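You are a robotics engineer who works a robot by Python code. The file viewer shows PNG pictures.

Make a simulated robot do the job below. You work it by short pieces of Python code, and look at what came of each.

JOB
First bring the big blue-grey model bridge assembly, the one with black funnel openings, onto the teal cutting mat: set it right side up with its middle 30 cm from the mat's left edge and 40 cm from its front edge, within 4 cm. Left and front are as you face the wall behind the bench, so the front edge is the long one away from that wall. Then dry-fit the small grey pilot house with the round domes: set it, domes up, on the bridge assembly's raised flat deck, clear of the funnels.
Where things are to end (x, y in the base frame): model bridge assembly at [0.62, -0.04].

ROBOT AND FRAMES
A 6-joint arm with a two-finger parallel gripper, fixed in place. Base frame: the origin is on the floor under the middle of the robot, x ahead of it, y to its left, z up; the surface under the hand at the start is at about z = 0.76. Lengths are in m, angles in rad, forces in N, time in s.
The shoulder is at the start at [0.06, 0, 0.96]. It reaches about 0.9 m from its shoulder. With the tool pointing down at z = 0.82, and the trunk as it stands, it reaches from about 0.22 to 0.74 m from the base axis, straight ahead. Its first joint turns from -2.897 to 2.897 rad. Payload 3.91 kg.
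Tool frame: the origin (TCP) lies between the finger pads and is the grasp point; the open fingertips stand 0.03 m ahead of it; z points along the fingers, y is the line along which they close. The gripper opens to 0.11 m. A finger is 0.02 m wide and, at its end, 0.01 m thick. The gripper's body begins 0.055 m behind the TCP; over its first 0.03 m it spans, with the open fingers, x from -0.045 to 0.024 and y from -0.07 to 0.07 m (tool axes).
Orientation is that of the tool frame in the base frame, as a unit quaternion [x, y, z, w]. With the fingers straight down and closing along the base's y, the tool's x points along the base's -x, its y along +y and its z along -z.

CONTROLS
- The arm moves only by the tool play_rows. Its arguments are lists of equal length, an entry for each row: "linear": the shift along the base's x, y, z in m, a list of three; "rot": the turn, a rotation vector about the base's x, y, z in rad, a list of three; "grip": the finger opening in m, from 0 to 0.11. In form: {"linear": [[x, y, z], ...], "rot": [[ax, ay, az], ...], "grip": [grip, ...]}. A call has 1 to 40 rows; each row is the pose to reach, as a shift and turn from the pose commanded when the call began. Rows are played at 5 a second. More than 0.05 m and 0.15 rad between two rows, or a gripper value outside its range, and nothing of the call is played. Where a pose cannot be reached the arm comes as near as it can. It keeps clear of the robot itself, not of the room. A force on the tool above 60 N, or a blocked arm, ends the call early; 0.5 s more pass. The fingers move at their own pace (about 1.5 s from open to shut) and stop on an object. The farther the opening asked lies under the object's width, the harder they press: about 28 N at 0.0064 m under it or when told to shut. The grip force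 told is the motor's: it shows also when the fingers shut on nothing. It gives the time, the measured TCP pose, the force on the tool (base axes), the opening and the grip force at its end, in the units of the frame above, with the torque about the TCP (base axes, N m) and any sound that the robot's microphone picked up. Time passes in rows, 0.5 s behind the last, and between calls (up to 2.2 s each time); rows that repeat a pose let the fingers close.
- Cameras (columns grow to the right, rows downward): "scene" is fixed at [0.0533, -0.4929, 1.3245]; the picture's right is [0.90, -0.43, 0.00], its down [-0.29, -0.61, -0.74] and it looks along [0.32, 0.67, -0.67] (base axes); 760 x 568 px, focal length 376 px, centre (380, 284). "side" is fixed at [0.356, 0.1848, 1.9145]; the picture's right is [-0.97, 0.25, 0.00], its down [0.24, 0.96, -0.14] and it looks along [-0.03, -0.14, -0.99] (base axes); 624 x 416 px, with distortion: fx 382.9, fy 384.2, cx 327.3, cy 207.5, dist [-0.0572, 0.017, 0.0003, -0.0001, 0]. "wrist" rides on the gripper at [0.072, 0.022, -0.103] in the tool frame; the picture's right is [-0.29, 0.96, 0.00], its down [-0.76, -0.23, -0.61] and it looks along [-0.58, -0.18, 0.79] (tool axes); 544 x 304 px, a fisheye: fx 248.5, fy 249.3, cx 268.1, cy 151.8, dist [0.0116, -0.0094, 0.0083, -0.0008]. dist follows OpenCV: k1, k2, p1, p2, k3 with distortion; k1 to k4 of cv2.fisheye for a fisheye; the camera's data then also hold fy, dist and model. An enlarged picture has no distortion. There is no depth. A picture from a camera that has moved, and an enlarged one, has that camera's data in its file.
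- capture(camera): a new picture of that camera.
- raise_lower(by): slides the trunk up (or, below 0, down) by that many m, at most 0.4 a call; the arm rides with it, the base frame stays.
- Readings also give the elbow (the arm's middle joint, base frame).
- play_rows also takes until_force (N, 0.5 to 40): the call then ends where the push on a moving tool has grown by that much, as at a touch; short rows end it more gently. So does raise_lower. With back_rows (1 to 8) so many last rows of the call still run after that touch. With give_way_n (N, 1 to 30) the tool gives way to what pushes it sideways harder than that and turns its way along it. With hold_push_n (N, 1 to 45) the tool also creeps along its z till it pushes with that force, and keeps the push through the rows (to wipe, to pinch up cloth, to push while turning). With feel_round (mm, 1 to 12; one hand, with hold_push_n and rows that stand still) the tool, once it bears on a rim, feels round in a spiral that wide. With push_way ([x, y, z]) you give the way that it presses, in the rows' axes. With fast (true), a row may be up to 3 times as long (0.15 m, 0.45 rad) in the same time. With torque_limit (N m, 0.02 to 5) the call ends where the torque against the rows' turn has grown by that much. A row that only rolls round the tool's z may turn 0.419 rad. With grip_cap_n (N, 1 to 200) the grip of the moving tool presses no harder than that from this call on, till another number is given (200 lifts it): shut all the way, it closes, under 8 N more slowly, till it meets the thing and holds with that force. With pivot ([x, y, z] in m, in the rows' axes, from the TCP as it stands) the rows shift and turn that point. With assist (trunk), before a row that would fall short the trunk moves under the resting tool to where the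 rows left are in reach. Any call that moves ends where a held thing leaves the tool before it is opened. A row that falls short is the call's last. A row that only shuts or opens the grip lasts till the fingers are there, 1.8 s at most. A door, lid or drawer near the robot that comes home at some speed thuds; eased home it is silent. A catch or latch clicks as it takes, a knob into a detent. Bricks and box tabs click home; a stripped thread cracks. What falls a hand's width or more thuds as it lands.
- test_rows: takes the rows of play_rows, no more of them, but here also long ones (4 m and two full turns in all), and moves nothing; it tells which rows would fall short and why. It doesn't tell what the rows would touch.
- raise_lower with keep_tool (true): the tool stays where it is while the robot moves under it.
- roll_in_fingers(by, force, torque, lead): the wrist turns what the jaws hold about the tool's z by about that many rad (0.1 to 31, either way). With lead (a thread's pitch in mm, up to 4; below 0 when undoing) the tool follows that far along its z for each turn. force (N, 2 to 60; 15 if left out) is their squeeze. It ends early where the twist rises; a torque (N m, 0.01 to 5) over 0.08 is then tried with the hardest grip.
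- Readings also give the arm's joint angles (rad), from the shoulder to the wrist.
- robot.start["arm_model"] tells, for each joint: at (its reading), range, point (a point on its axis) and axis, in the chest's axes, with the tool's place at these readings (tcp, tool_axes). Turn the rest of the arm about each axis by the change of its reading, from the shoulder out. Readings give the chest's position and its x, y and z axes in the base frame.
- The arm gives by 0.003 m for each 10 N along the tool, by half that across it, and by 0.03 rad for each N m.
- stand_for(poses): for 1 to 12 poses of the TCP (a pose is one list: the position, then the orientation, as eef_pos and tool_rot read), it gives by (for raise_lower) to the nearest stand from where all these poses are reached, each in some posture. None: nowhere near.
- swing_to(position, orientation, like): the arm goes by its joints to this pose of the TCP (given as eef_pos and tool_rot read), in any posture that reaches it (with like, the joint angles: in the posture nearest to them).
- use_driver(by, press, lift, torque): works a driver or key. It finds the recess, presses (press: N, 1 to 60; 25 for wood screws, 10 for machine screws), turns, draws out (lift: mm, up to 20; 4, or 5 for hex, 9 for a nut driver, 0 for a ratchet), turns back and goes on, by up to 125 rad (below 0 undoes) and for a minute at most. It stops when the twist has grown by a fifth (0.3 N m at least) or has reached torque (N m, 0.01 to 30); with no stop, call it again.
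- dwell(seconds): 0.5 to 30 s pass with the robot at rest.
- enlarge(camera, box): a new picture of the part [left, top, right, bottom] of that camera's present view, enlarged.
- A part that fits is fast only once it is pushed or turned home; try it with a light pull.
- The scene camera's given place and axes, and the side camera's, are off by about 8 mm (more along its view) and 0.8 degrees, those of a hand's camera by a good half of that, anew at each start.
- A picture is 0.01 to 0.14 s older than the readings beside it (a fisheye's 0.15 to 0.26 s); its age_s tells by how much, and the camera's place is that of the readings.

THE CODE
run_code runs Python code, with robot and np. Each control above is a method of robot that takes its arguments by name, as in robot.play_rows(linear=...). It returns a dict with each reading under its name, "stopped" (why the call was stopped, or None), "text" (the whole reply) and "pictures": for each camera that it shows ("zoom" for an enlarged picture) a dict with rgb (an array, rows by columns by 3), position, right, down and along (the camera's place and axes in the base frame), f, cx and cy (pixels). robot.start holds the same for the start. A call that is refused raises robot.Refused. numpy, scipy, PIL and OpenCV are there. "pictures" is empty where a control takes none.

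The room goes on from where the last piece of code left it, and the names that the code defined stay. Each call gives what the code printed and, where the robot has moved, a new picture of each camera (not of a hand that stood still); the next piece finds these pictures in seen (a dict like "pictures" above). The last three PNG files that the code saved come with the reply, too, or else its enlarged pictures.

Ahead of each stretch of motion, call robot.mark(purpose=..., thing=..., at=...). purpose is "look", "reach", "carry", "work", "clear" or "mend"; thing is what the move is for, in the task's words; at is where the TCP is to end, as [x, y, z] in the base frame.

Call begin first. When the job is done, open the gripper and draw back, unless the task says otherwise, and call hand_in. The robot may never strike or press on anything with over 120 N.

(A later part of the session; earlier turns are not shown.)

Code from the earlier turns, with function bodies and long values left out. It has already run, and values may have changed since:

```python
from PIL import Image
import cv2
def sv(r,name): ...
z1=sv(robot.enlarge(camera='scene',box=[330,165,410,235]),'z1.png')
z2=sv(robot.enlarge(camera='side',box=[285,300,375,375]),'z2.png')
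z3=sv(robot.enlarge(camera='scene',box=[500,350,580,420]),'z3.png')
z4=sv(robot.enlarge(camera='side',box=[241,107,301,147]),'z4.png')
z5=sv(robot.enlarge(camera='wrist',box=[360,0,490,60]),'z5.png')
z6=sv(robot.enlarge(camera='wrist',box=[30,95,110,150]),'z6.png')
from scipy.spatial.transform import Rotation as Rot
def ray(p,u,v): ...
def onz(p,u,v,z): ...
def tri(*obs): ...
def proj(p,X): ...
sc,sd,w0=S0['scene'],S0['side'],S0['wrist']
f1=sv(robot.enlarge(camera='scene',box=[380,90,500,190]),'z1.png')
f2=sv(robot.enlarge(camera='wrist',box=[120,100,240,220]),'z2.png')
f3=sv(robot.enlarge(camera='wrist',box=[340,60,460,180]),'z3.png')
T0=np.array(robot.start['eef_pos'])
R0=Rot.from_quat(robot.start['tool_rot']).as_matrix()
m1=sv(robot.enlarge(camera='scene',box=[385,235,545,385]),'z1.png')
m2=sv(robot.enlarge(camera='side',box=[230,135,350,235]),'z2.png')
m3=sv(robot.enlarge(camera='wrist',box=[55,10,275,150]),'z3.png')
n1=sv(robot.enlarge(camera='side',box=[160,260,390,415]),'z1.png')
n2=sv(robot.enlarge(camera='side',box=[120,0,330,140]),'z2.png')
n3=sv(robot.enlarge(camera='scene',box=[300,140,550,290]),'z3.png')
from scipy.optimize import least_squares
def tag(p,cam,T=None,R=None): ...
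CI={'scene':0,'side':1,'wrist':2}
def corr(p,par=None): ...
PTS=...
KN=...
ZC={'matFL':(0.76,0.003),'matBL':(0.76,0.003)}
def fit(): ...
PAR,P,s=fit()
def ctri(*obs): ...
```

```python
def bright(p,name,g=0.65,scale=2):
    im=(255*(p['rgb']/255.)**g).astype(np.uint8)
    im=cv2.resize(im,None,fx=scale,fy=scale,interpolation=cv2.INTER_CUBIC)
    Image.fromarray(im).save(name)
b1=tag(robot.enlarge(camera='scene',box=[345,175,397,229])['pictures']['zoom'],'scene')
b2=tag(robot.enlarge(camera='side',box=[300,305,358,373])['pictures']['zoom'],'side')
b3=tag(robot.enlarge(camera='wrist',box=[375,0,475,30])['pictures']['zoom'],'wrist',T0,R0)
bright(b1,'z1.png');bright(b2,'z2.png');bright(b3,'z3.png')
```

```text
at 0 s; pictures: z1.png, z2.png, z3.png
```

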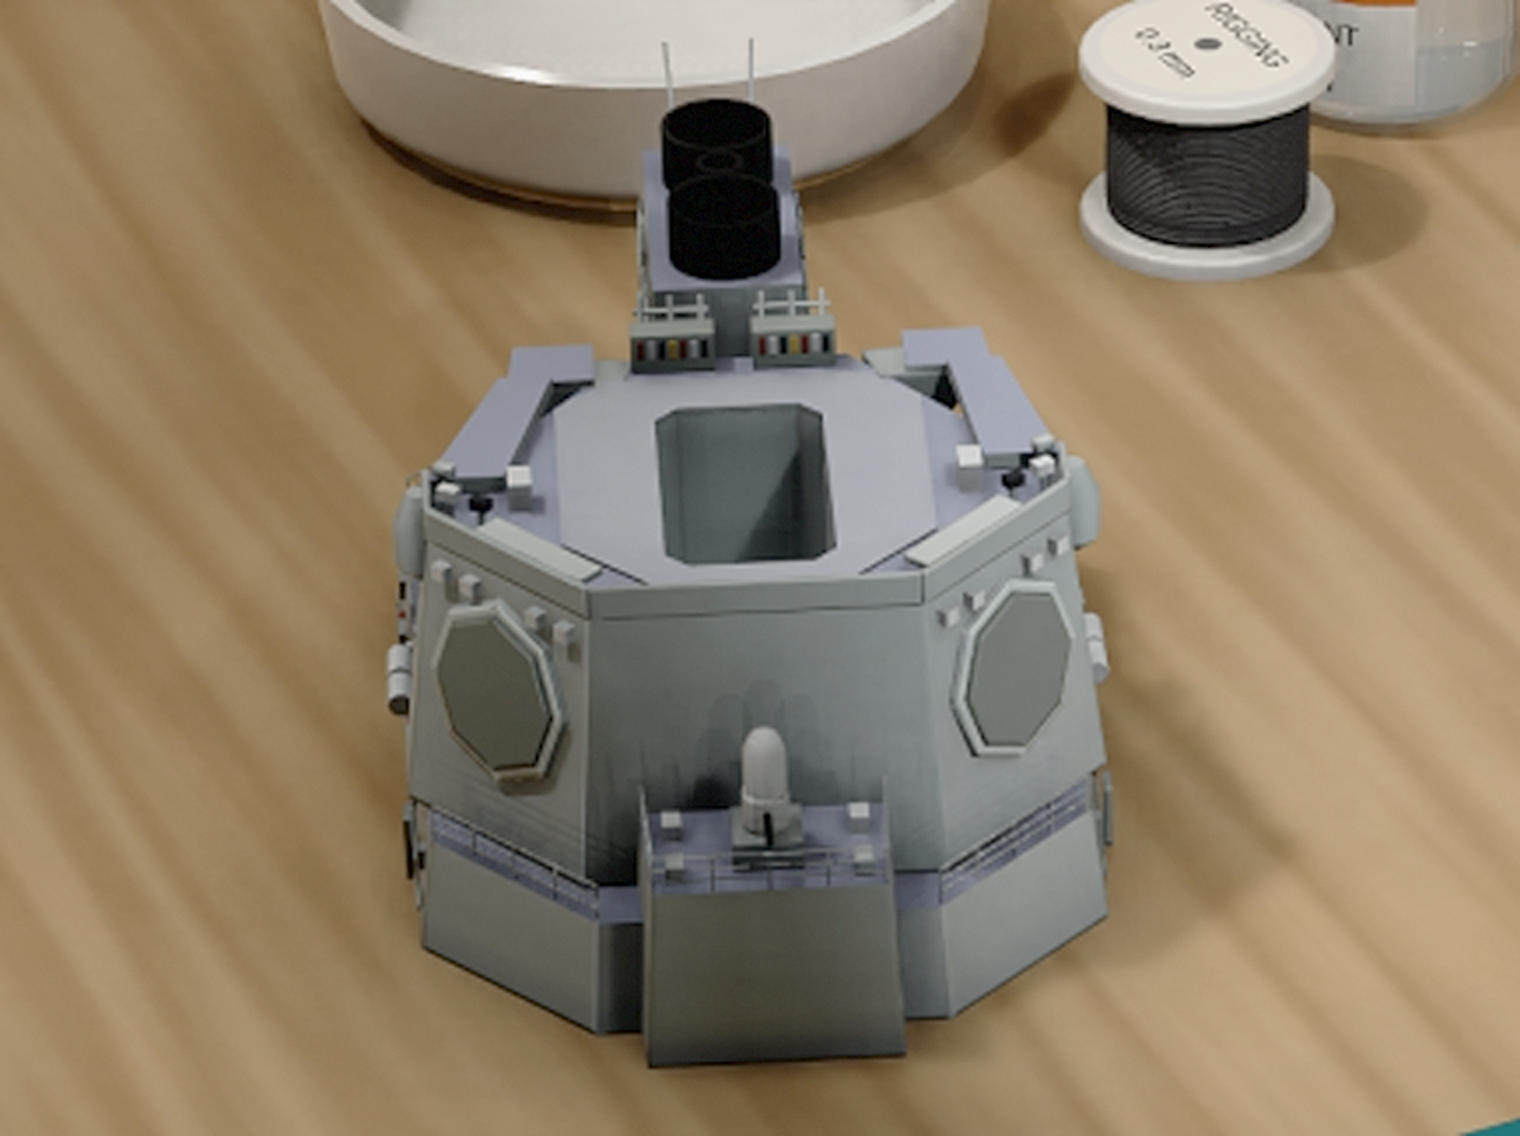

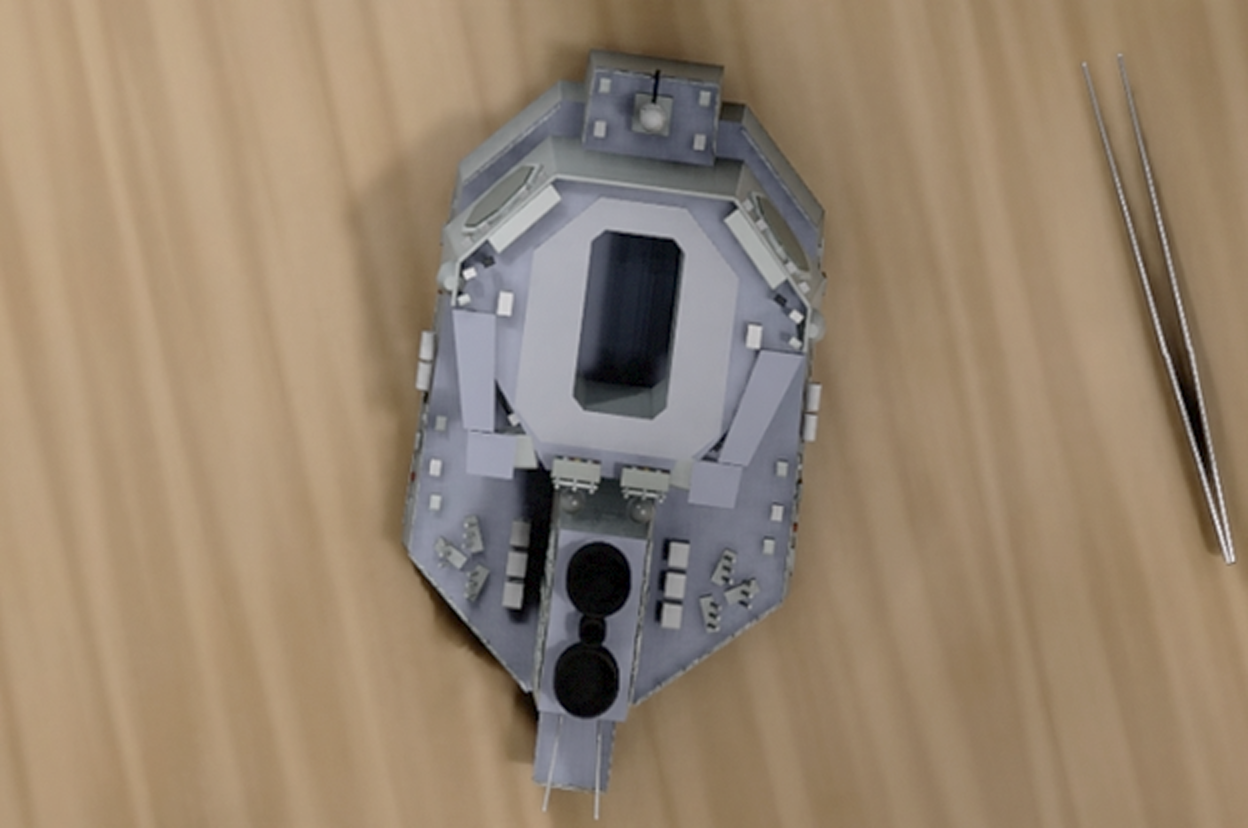

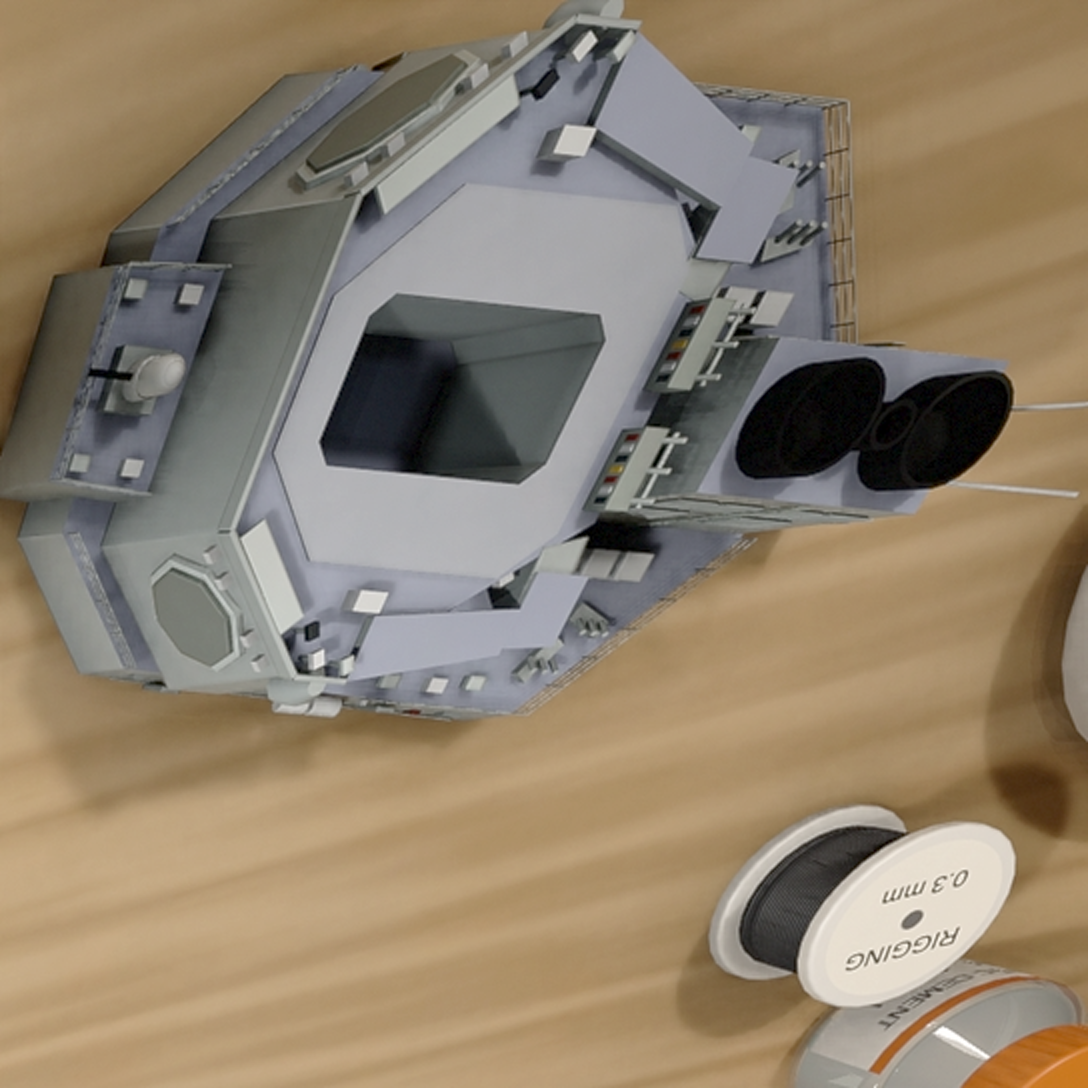

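```python
def t2(*obs): return ctri(*[(p,u/2-.25,v/2-.25) for p,u,v in obs])
F={
'hole_aL':[(b1,677,408),(b2,653,419),(b3,605,342)],
'hole_aR':[(b1,803,404),(b2,586,411),(b3,545,466)],
'hole_fL':[(b1,683,564),(b2,673,238),(b3,371,317)],
'hole_fR':[(b1,820,561),(b2,606,231),(b3,319,440)],
'boxL':[(b1,518,474),(b2,754,336),(b3,574,141)],
'boxR':[(b1,969,454),(b2,505,303),(b3,369,601)],
'baseL':[(b1,423,945),(b2,825,212),(b3,285,75)],
'baseR':[(b1,1108,915),(b2,461,163),(b3,80,673)],
'noseL':[(b1,649,1066),(b2,723,66),(b3,54,276)],
'noseR':[(b1,906,1054),(b2,591,51),(b3,0,497)],
'raftL':[(b1,398,680),(b2,813,397)],
'raftR':[(b1,1098,650),(b2,427,346),(b3,288,708)],
'domeL':[(b1,408,510),(b2,815,325),(b3,590,5)],
'domeR':[(b1,1082,480),(b2,448,274),(b3,295,690)],
'aftL':[(b2,785,600),(b3,822,110)],
'aftR':[(b2,408,548),(b3,520,705)],
'wingL_f':[(b1,505,478),(b2,762,350),(b3,596,126)],
'wingR_f':[(b1,984,454),(b2,495,315),(b3,372,616)],
'wingL_a':[(b1,593,346),(b2,689,501),(b3,752,263)],
'wingR_a':[(b1,902,332),(b2,513,478),(b3,588,577)],
'padL_f':[(b1,561,540),(b2,738,276),(b3,466,184)],
'padR_f':[(b1,935,527),(b2,532,250),(b3,310,560)],
'padL_ff':[(b2,686,208),(b3,332,296)],
'padR_ff':[(b2,600,197),(b3,273,454)],
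'padL_a':[(b1,553,412),(b2,724,424),(b3,680,204)],
'padR_a':[(b1,922,395),(b2,516,400),(b3,495,577)],
'bulwL':[(b1,588,590),(b2,736,199),(b3,360,196)],
'bulwR':[(b1,922,571),(b2,555,178),(b3,232,530)],
'flagL':[(b1,672,326),(b2,646,477),(b3,697,340)],
'flagR':[(b1,793,322),(b2,577,469),(b3,640,468)],
'shelfL_f':[(b1,600,572),(b2,725,219),(b3,383,213)],
'shelfR_f':[(b1,905,556),(b2,560,196),(b3,264,521)],
'shelfL_a':[(b1,495,519),(b2,776,288),(b3,520,104)],
'shelfR_a':[(b1,1005,495),(b2,499,253),(b3,304,615)],
}
B={}
for n in F: B[n],e=t2(*F[n]); print(n,B[n],e)
HC=np.mean([B[k] for k in B if k.startswith('hole')],0)
ax=(P['ant1']+P['ant2'])/2-(B['noseL']+B['noseR'])/2; ax[2]=0; ax/=np.linalg.norm(ax)
lat=np.array([ax[1],-ax[0],0]); print(HC,ax,np.degrees(np.arctan2(ax[1],ax[0])))
for n,X in list(B.items())+[(k,P[k]) for k in ('ciws','fun1','fun2','ant1','ant2')]:
    d=X-HC; print(n,np.round([d@lat*1e3,d@ax*1e3,(X[2]-.759)*1e3],1))
# lamp from shadows
for a,b in [((m3,203,275),(m3,242,238)),]: pass
sh=[(P['legA'],onz(corr(m2),401,209,.761)),(P['legB'],onz(corr(m2),327,183,.761)),(P['yardC'],onz(corr(m3),394,220,.761)),(P['yardA'],onz(corr(m1),476,205,.761))]
A=np.zeros((3,3));b=np.zeros(3)
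o,d=ray(corr(n2),272,321); lines=[(s_,(p_-s_)/np.linalg.norm(p_-s_)) for p_,s_ in sh]+[(o,d)]
for o,d in lines: M=np.eye(3)-np.outer(d,d);A+=M;b+=M@o
L=np.linalg.solve(A,b);print('lamp',L,[np.linalg.norm(np.cross(L-o,d)) for o,d in lines], 'dia',np.linalg.norm(onz(corr(n2),172,315,L[2])-onz(corr(n2),373,321,L[2])))
```

```text
hole_aL [0.3996 0.3853 0.8112] [0.0003, 0.0002, 0.0005]
hole_aR [0.4147 0.3798 0.8109] [0.0003, 0.0005, 0.0004]
hole_fL [0.3849 0.3475 0.8114] [0.0009, 0.0006, 0.0006]
hole_fR [0.4001 0.3419 0.8108] [0.0003, 0.0001, 0.0003]
boxL [0.3722 0.3724 0.8148] [0.0004, 0.0003, 0.0003]
boxR [0.4262 0.3515 0.8147] [0.0003, 0.0003, 0.0001]
baseL [0.3494 0.3577 0.7589] [0.0002, 0.0001, 0.0002]
baseR [0.4331 0.3255 0.7586] [0.0002, 0.0004, 0.0005]
noseL [0.3649 0.3185 0.7589] [0.0004, 0.0004, 0.0003]
noseR [0.396  0.308  0.7583] [0.0004, 0.001, 0.0013]
raftL [0.3624 0.3961 0.7746] [0.0003, 0.0003]
raftR [0.4496 0.3625 0.774 ] [0.0003, 0.0002, 0.0005]
domeL [0.3575 0.3734 0.8124] [0.0006, 0.0005, 0.0005]
domeR [0.4376 0.3421 0.8126] [0.0002, 0.0002, 0.0003]
aftL [0.3811 0.4394 0.7742] [0.0006, 0.0006]
aftR [0.4635 0.4064 0.7776] [0.001, 0.001]
wingL_f [0.3714 0.3763 0.8126] [0.0002, 0.0003, 0.0005]
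wingR_f [0.4292 0.3538 0.8127] [0.0002, 0.0002, 0.0001]
wingL_a [0.3959 0.4049 0.8118] [0.0003, 0.0003, 0.0005]
wingR_a [0.4341 0.3903 0.8117] [0.0002, 0.0002, 0.0004]
padL_f [0.3725 0.359  0.812 ] [0.0005, 0.0003, 0.0004]
padR_f [0.4173 0.3423 0.8112] [0.0006, 0.0006, 0.0003]
padL_ff [0.3807 0.3411 0.8117] [0.0, 0.0]
padR_ff [0.3995 0.3338 0.8125] [0.0, 0.0]
padL_a [0.3843 0.3906 0.8123] [0.0006, 0.0008, 0.0014]
padR_a [0.4293 0.3738 0.8118] [0.0003, 0.0004, 0.0007]
bulwL [0.369  0.3418 0.8146] [0.0004, 0.0003, 0.0005]
bulwR [0.4082 0.327  0.8148] [0.0003, 0.0003, 0.0]
flagL [0.4037 0.3962 0.8166] [0.0001, 0.0002, 0.0002]
flagR [0.4189 0.3911 0.8165] [0.0004, 0.0004, 0.0006]
shelfL_f [0.3723 0.3456 0.8144] [0.0004, 0.0004, 0.0004]
shelfR_f [0.4082 0.3316 0.8149] [0.0005, 0.0005, 0.0006]
shelfL_a [0.3651 0.3633 0.8148] [0.0003, 0.0005, 0.0007]
shelfR_a [0.4253 0.3403 0.8148] [0.0004, 0.0002, 0.0004]
[0.3998 0.3636 0.8111] [0.3591 0.9333 0.    ] 68.95307330678972
hole_aL [-8.  20.2 52.2]
hole_aR [ 8.  20.4 51.9]
hole_fL [ -8.1 -20.4  52.4]
hole_fR [  8.1 -20.2  51.8]
boxL [-29.   -1.8  55.8]
boxR [28.9 -1.8 55.7]
baseL [-45.  -23.7  -0.1]
baseR [ 44.7 -23.6  -0.4]
noseL [-16.4 -54.7  -0.1]
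noseR [ 16.4 -53.3  -0.7]
raftL [-46.6  16.9  15.6]
raftR [46.9 16.9 15. ]
domeL [-43.1  -6.   53.4]
domeR [43.  -6.5 53.6]
aftL [-44.7  64.   15.2]
aftR [44.  62.8 18.6]
wingL_f [-31.    1.6  53.6]
wingR_f [31.   1.4 53.7]
wingL_a [-18.5  37.1  52.8]
wingR_a [22.4 37.2 52.7]
padL_f [-23.8 -14.1  53. ]
padR_f [ 24.  -13.7  52.2]
padL_ff [ -9.7 -27.9  52.7]
padR_ff [ 10.4 -27.9  53.5]
padL_a [-24.2  19.6  53.3]
padR_a [23.9 20.1 52.8]
bulwL [-20.9 -31.5  55.6]
bulwR [ 21.  -31.2  55.8]
flagL [-8.1 31.8 57.6]
flagR [ 7.9 32.5 57.5]
shelfL_f [-19.2 -26.7  55.4]
shelfR_f [ 19.3 -26.9  55.9]
shelfL_a [-32.3 -12.8  55.8]
shelfR_a [ 32.1 -12.7  55.8]
ciws [  0.1 -46.2  40.3]
fun1 [ 0.1 53.4 64.2]
fun2 [-0.  75.6 63.2]
ant1 [ -5.8 106.5  61.2]
ant2 [  5.9 106.8  60.5]
lamp [ 0.4801 -0.1295  1.3007] [np.float64(0.009525813896027602), np.float64(0.0024760819807195665), np.float64(0.014746699399905484), np.float64(0.00623746964456905), np.float64(0.014632328151874634)] dia 0.11982967938562465
at 0 s; pictures: none, as the robot has not moved
```

```python
from scipy.interpolate import PchipInterpolator, CubicSpline
def Rpsi(deg): return Rot.from_euler('z',deg,degrees=True)*Rot.from_quat([0,1,0,0])
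ST={'pos':T0.copy(),'psi':0.0,'grip':0.11,'last':robot.start}
def plan(way,n,grip=None,gspan=(0,1)):
    # way: list of (x,y,z,psi); smooth path from the commanded pose
    W=np.array([list(ST['pos'])+[ST['psi']]]+[list(w) for w in way],float)
    d=np.sqrt((np.diff(W[:,:3],axis=0)**2).sum(1)+(np.radians(np.diff(W[:,3]))*0.15)**2)+1e-6
    s=np.r_[0,np.cumsum(d)]/d.sum()
    f=PchipInterpolator(s,W) if len(W)>2 else (lambda u: W[0]+np.outer(u,W[1]-W[0]))
    t=np.arange(1,n+1)/n; u=0.5-0.5*np.cos(np.pi*t)
    Q=f(u); g1=ST['grip'] if grip is None else grip
    g=ST['grip']+(g1-ST['grip'])*np.clip((t-gspan[0])/(gspan[1]-gspan[0]),0,1)
    rows=dict(linear=(Q[:,:3]-ST['pos']).tolist(),rot=[[0,0,float(np.radians(q-ST['psi']))] for q in Q[:,3]],grip=[float(x) for x in g])
    D=np.diff(np.vstack([W[0],Q]),axis=0)
    print('max step',np.linalg.norm(D[:,:3],axis=1).max().round(4),np.radians(abs(D[:,3]).max()).round(3))
    return rows,W[-1],g1
def psi_of(r):
    M=Rot.from_quat(r['tool_rot']).as_matrix(); return np.degrees(np.arctan2(-M[1,0],-M[0,0]))
def go(way,n,grip=None,gspan=(0,1),**kw):
    rows,end,g1=plan(way,n,grip,gspan)
    r=robot.play_rows(**rows,**kw); print(r['text'])
    ST['last']=r; ST['grip']=g1
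    if r['stopped']: ST['pos']=np.array(r['eef_pos']); ST['psi']=psi_of(r)
    else: ST['pos']=end[:3].copy(); ST['psi']=end[3]
    return r
def zoom(cam,box):
    p=robot.enlarge(camera=cam,box=[int(b) for b in box])['pictures']['zoom']
    r=ST['last']
    return tag(p,cam,np.array(r['eef_pos']),Rot.from_quat(r['tool_rot']).as_matrix())
G=HC+ax*0.008
rows,_,_=plan([(0.415,0.30,0.95,46),(G[0],G[1],0.875,69)],15)
print(robot.test_rows(**rows)['text'])
robot.mark(purpose='reach',thing='model bridge assembly',at=[G[0],G[1],0.795])
r=go([(0.415,0.30,0.95,46),(G[0],G[1],0.875,69)],15)
```

```text
max step 0.0264 0.128
every row is in reach
max step 0.0264 0.128
t: 4.1
eef_pos: [0.4019, 0.3715, 0.8752]
tool_rot: [-0.565, 0.825, -0.002, 0.0]
force: [-0.2, 0.2, 0.4]
wrist_torque: [0.0, -0.01, 0.03]
grip_width: 0.1101
gripper_force: 0.1
joint angles: [-0.827, 0.712, 0.0, 1.311, -0.003, 1.119, -0.372]
elbow: [0.205, 0.1572, 1.2551]
joints allow a turn about the tool's z of: [3.316, -2.618]
trunk travel left (down, up): [-0.4, 0.19]
chest position: [0.0011, 0.0014, 0.9592]
chest axes: [[1.0, 0.0, -0.0005], [0.0, 1.0, -0.0013], [0.0005, 0.0013, 1.0]]
at 4 s; pictures: scene, wrist, side
```

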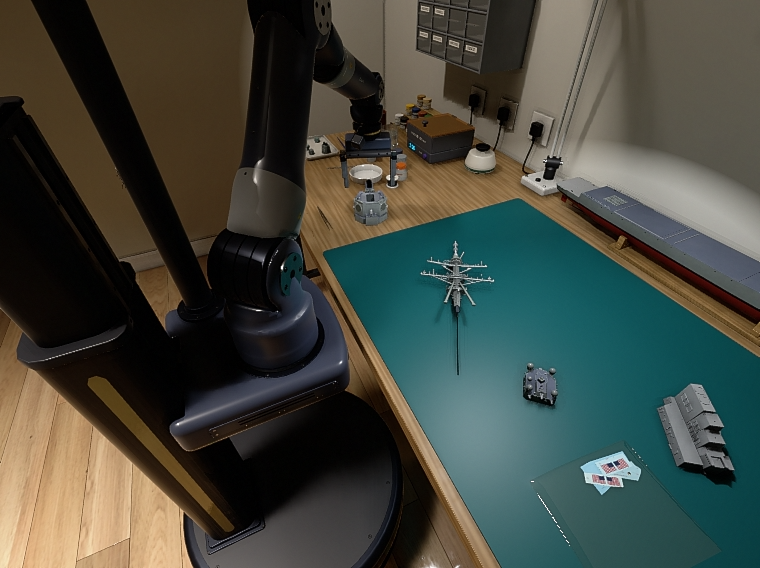

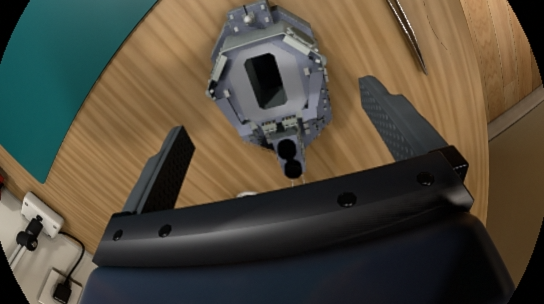

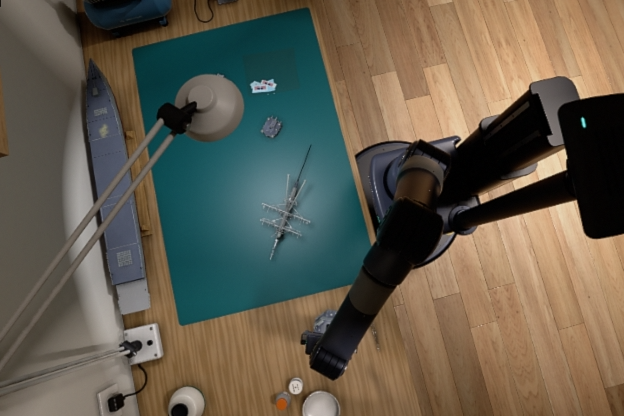

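```python
c1=zoom('wrist',[180,0,370,190]); c2=zoom('scene',[330,150,410,230])
def overlay(p,pts,name,g=0.7,scale=2,cols=None):
    im=(255*(p['rgb']/255.)**g).astype(np.uint8)
    im=cv2.resize(im,None,fx=scale,fy=scale,interpolation=cv2.INTER_CUBIC)
    if len(pts):
      for (u,v) in proj(corr(p),np.array(pts,float)):
        cv2.circle(im,(int(round((u+.5)*scale-.5)),int(round((v+.5)*scale-.5))),3,(255,0,0),-1)
    Image.fromarray(im).save(name)
def tips(r,w=None):
    T=np.array(r['eef_pos']);R=Rot.from_quat(r['tool_rot']).as_matrix(); w=r['grip_width'] if w is None else w
    return [T+R@np.array([x,s*w/2,.03]) for s in (1,-1) for x in (.01,-.01)]
pts=list(B.values())+[P[k] for k in ('ciws','fun1','fun2','ant1','ant2')]+tips(r)
overlay(c1,pts,'z1.png');overlay(c2,pts,'z2.png')
```

```text
at 4 s; pictures: z1.png, z2.png
```

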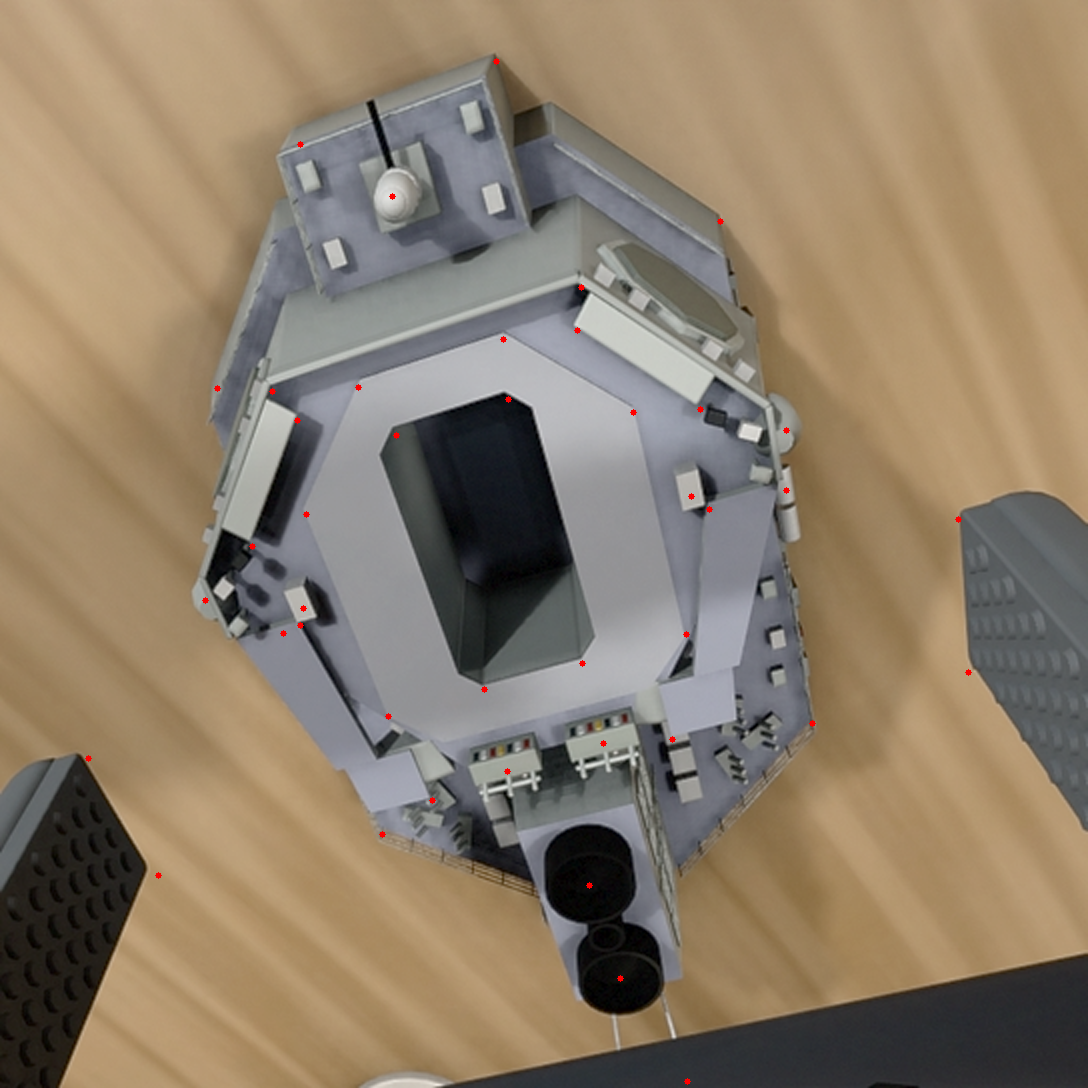

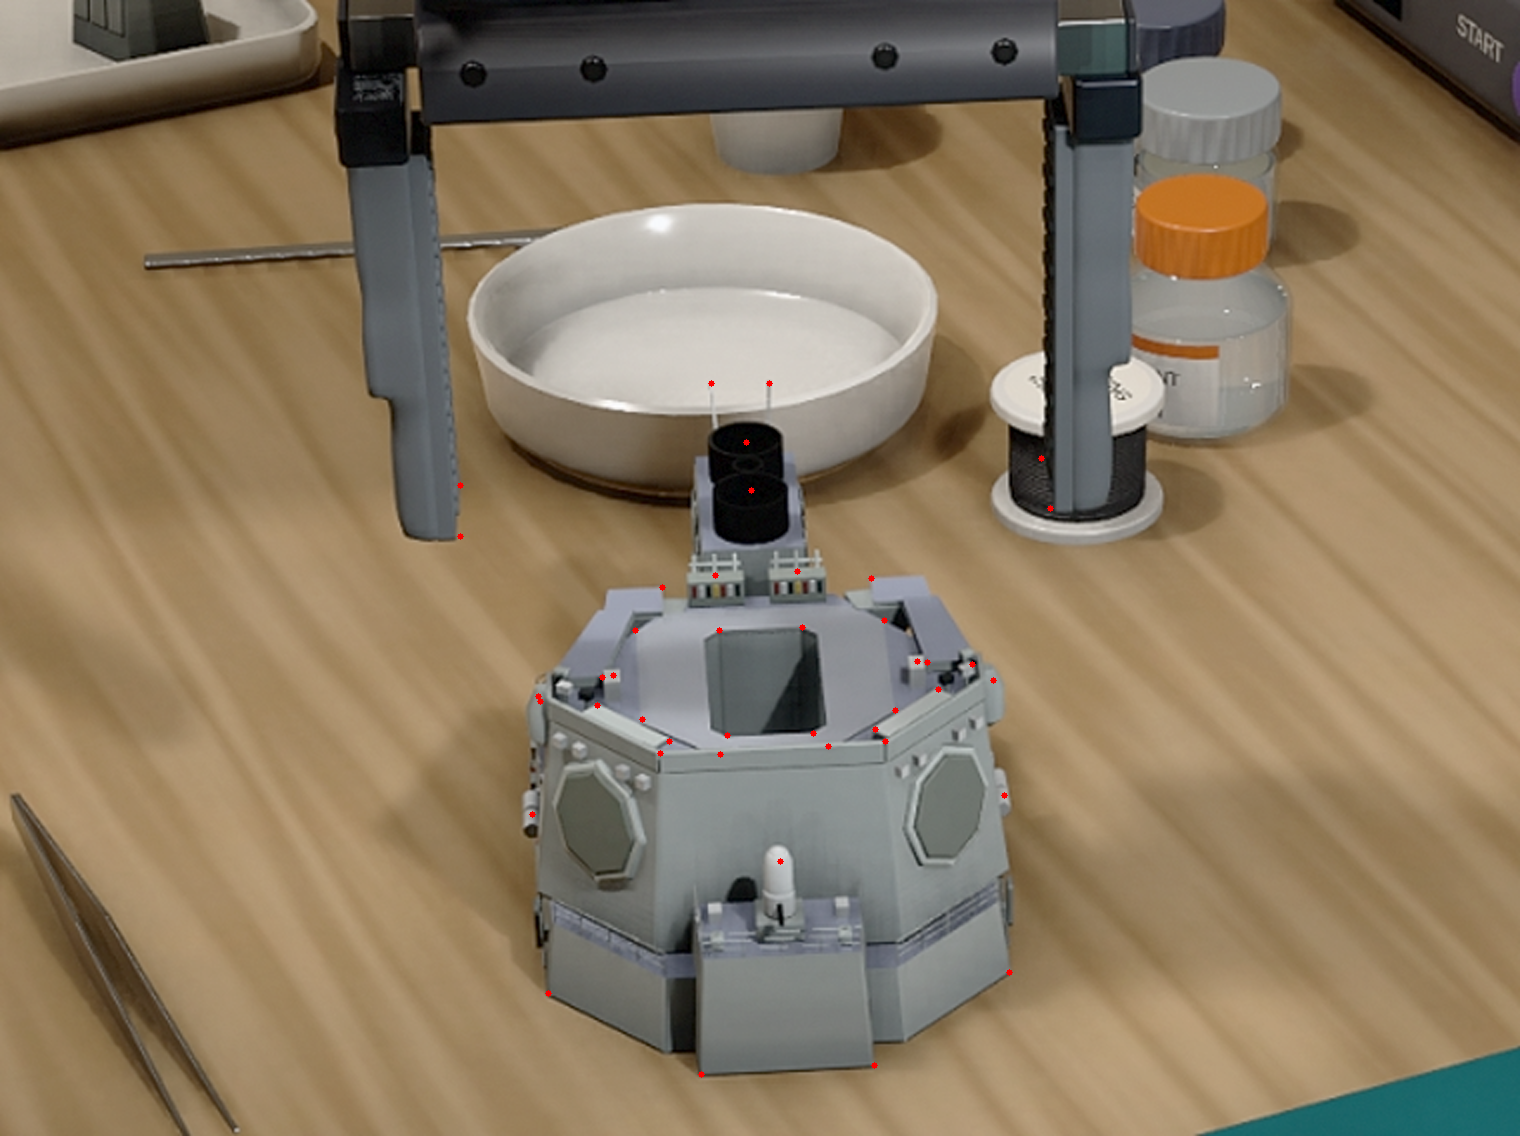

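```python
G=HC+ax*0.013+lat*0.0007
robot.mark(purpose='reach',thing='model bridge assembly',at=[G[0],G[1],0.795])
rows,end,_=plan([(G[0],G[1],0.795,69)],7)
for k in ('linear','rot'): rows[k]+= [rows[k][-1]]*2
rows['grip']+=[0.11,0.08]
r=robot.play_rows(**rows,grip_cap_n=14); print(r['text'])
ST.update(pos=end[:3].copy(),psi=69,grip=0.08,last=r)
c1=zoom('wrist',[150,0,410,260]); c2=zoom('scene',[335,165,405,235])
pts=list(B.values())+[P[k] for k in ('ciws','fun1','fun2','ant1','ant2')]+tips(r)
overlay(c1,pts,'z1.png');overlay(c2,pts,'z2.png')
```

```text
max step 0.0178 0.0
t: 6.9
eef_pos: [0.4065, 0.3753, 0.7952]
tool_rot: [-0.565, 0.825, -0.002, 0.0]
force: [0.3, 0.3, -0.6]
mean force: [0.13, 0.02, 0.25]
wrist_torque: [-0.02, 0.02, 0.0]
grip_width: 0.0958
gripper_force: 13.4
joint angles: [-0.827, 0.848, 0.0, 1.346, -0.003, 0.946, -0.374]
elbow: [0.2308, 0.1844, 1.2238]
joints allow a turn about the tool's z of: [3.316, -2.618]
trunk travel left (down, up): [-0.4, 0.19]
chest position: [0.0012, 0.0015, 0.9592]
chest axes: [[1.0, 0.0, -0.0006], [0.0, 1.0, -0.0014], [0.0006, 0.0014, 1.0]]
at 7 s; pictures: scene, wrist, side, z1.png, z2.png
```

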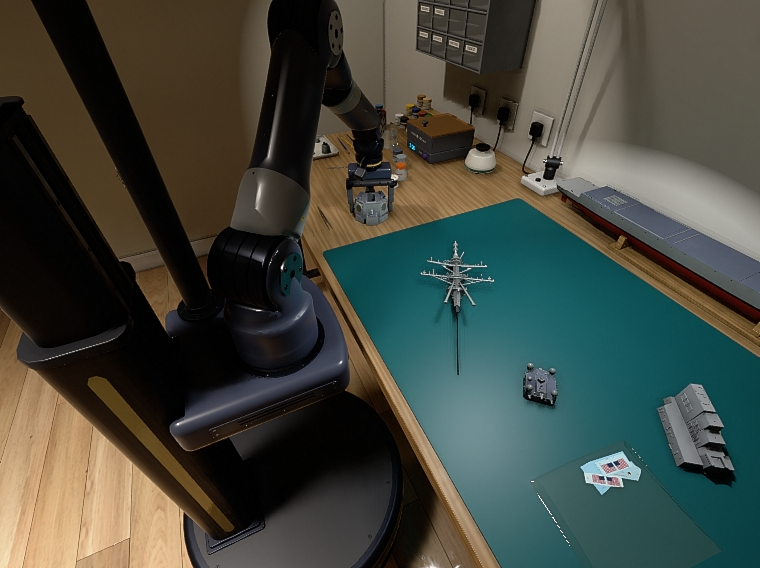

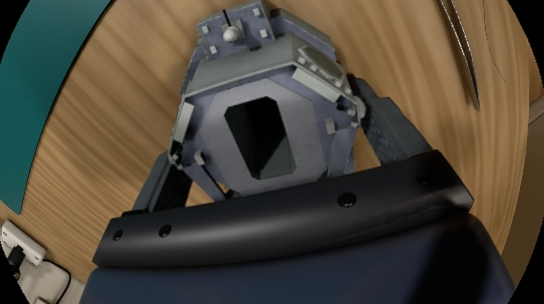

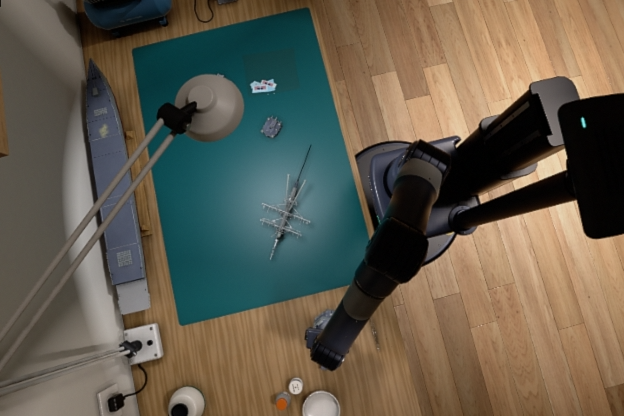

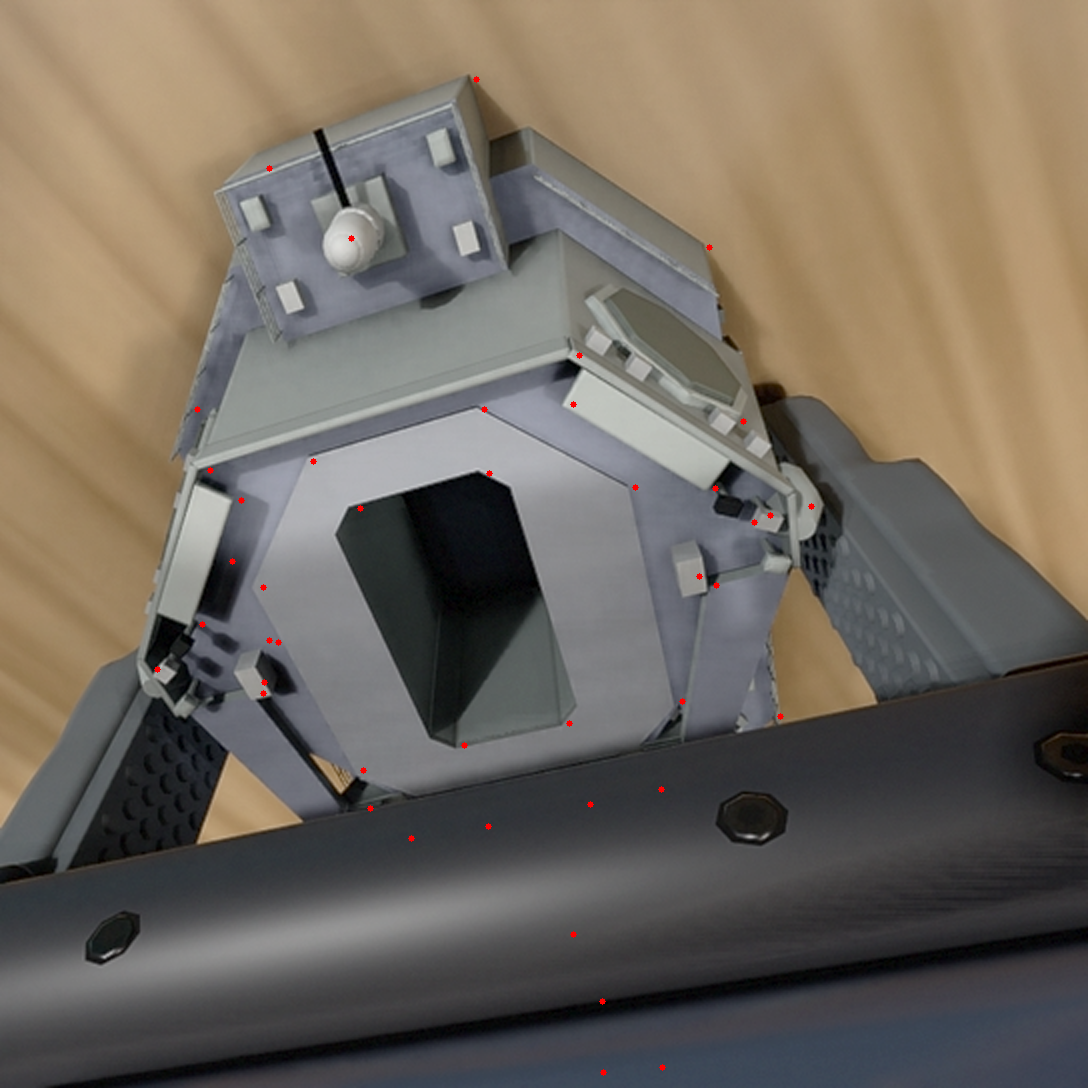

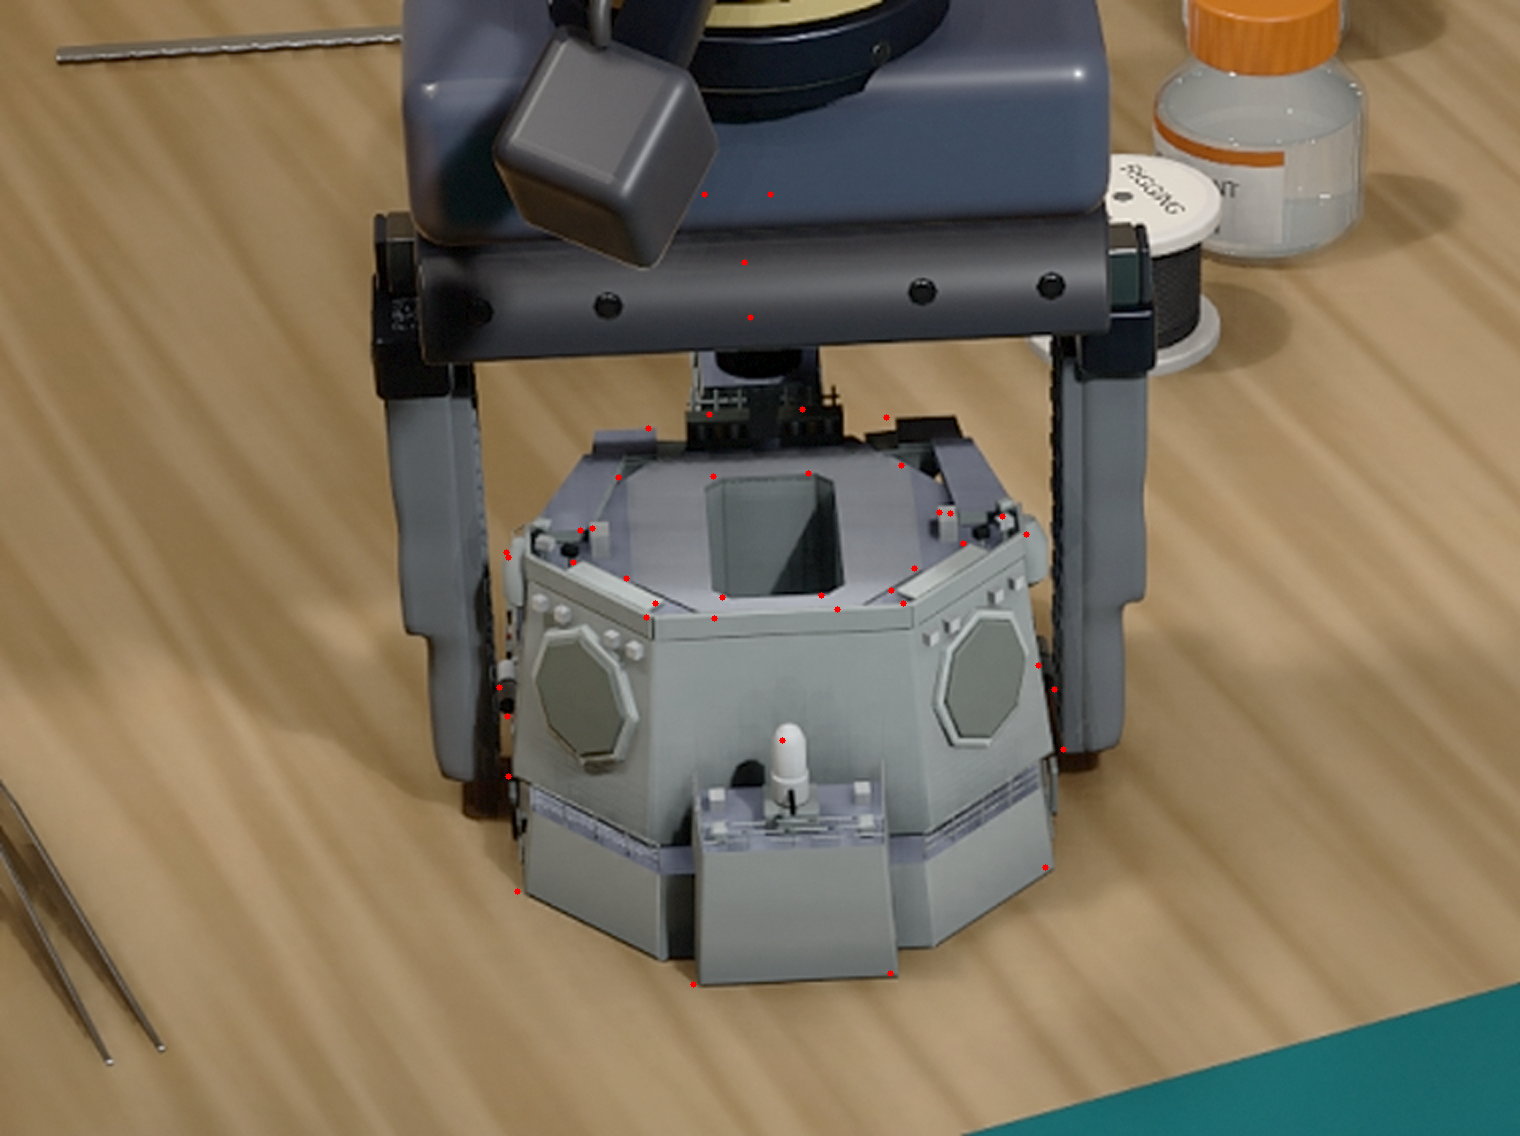

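```python
robot.mark(purpose='carry',thing='model bridge assembly',at=[0.62,-0.051,0.797])
r=go([(G[0]+0.005,G[1]-0.006,0.845,69)],6)
c1=zoom('wrist',[150,0,410,260]); c2=zoom('scene',[335,150,405,230])
overlay(c1,[],'z1.png');overlay(c2,[],'z2.png',scale=1)
```

```text
max step 0.0127 0.0
t: 8.6
eef_pos: [0.41, 0.368, 0.8462]
tool_rot: [-0.565, 0.825, -0.001, 0.001]
force: [0.3, 0.3, 0.1]
wrist_torque: [0.03, -0.02, 0.01]
grip_width: 0.0912
gripper_force: 0.0
joint angles: [-0.812, 0.761, 0.0, 1.326, -0.003, 1.052, -0.389]
elbow: [0.2189, 0.1664, 1.2447]
joints allow a turn about the tool's z of: [3.316, -2.618]
trunk travel left (down, up): [-0.4, 0.19]
chest position: [0.0012, 0.0014, 0.9592]
chest axes: [[1.0, 0.0, -0.0006], [0.0, 1.0, -0.0013], [0.0006, 0.0013, 1.0]]
at 9 s; pictures: scene, wrist, side, z1.png, z2.png
```

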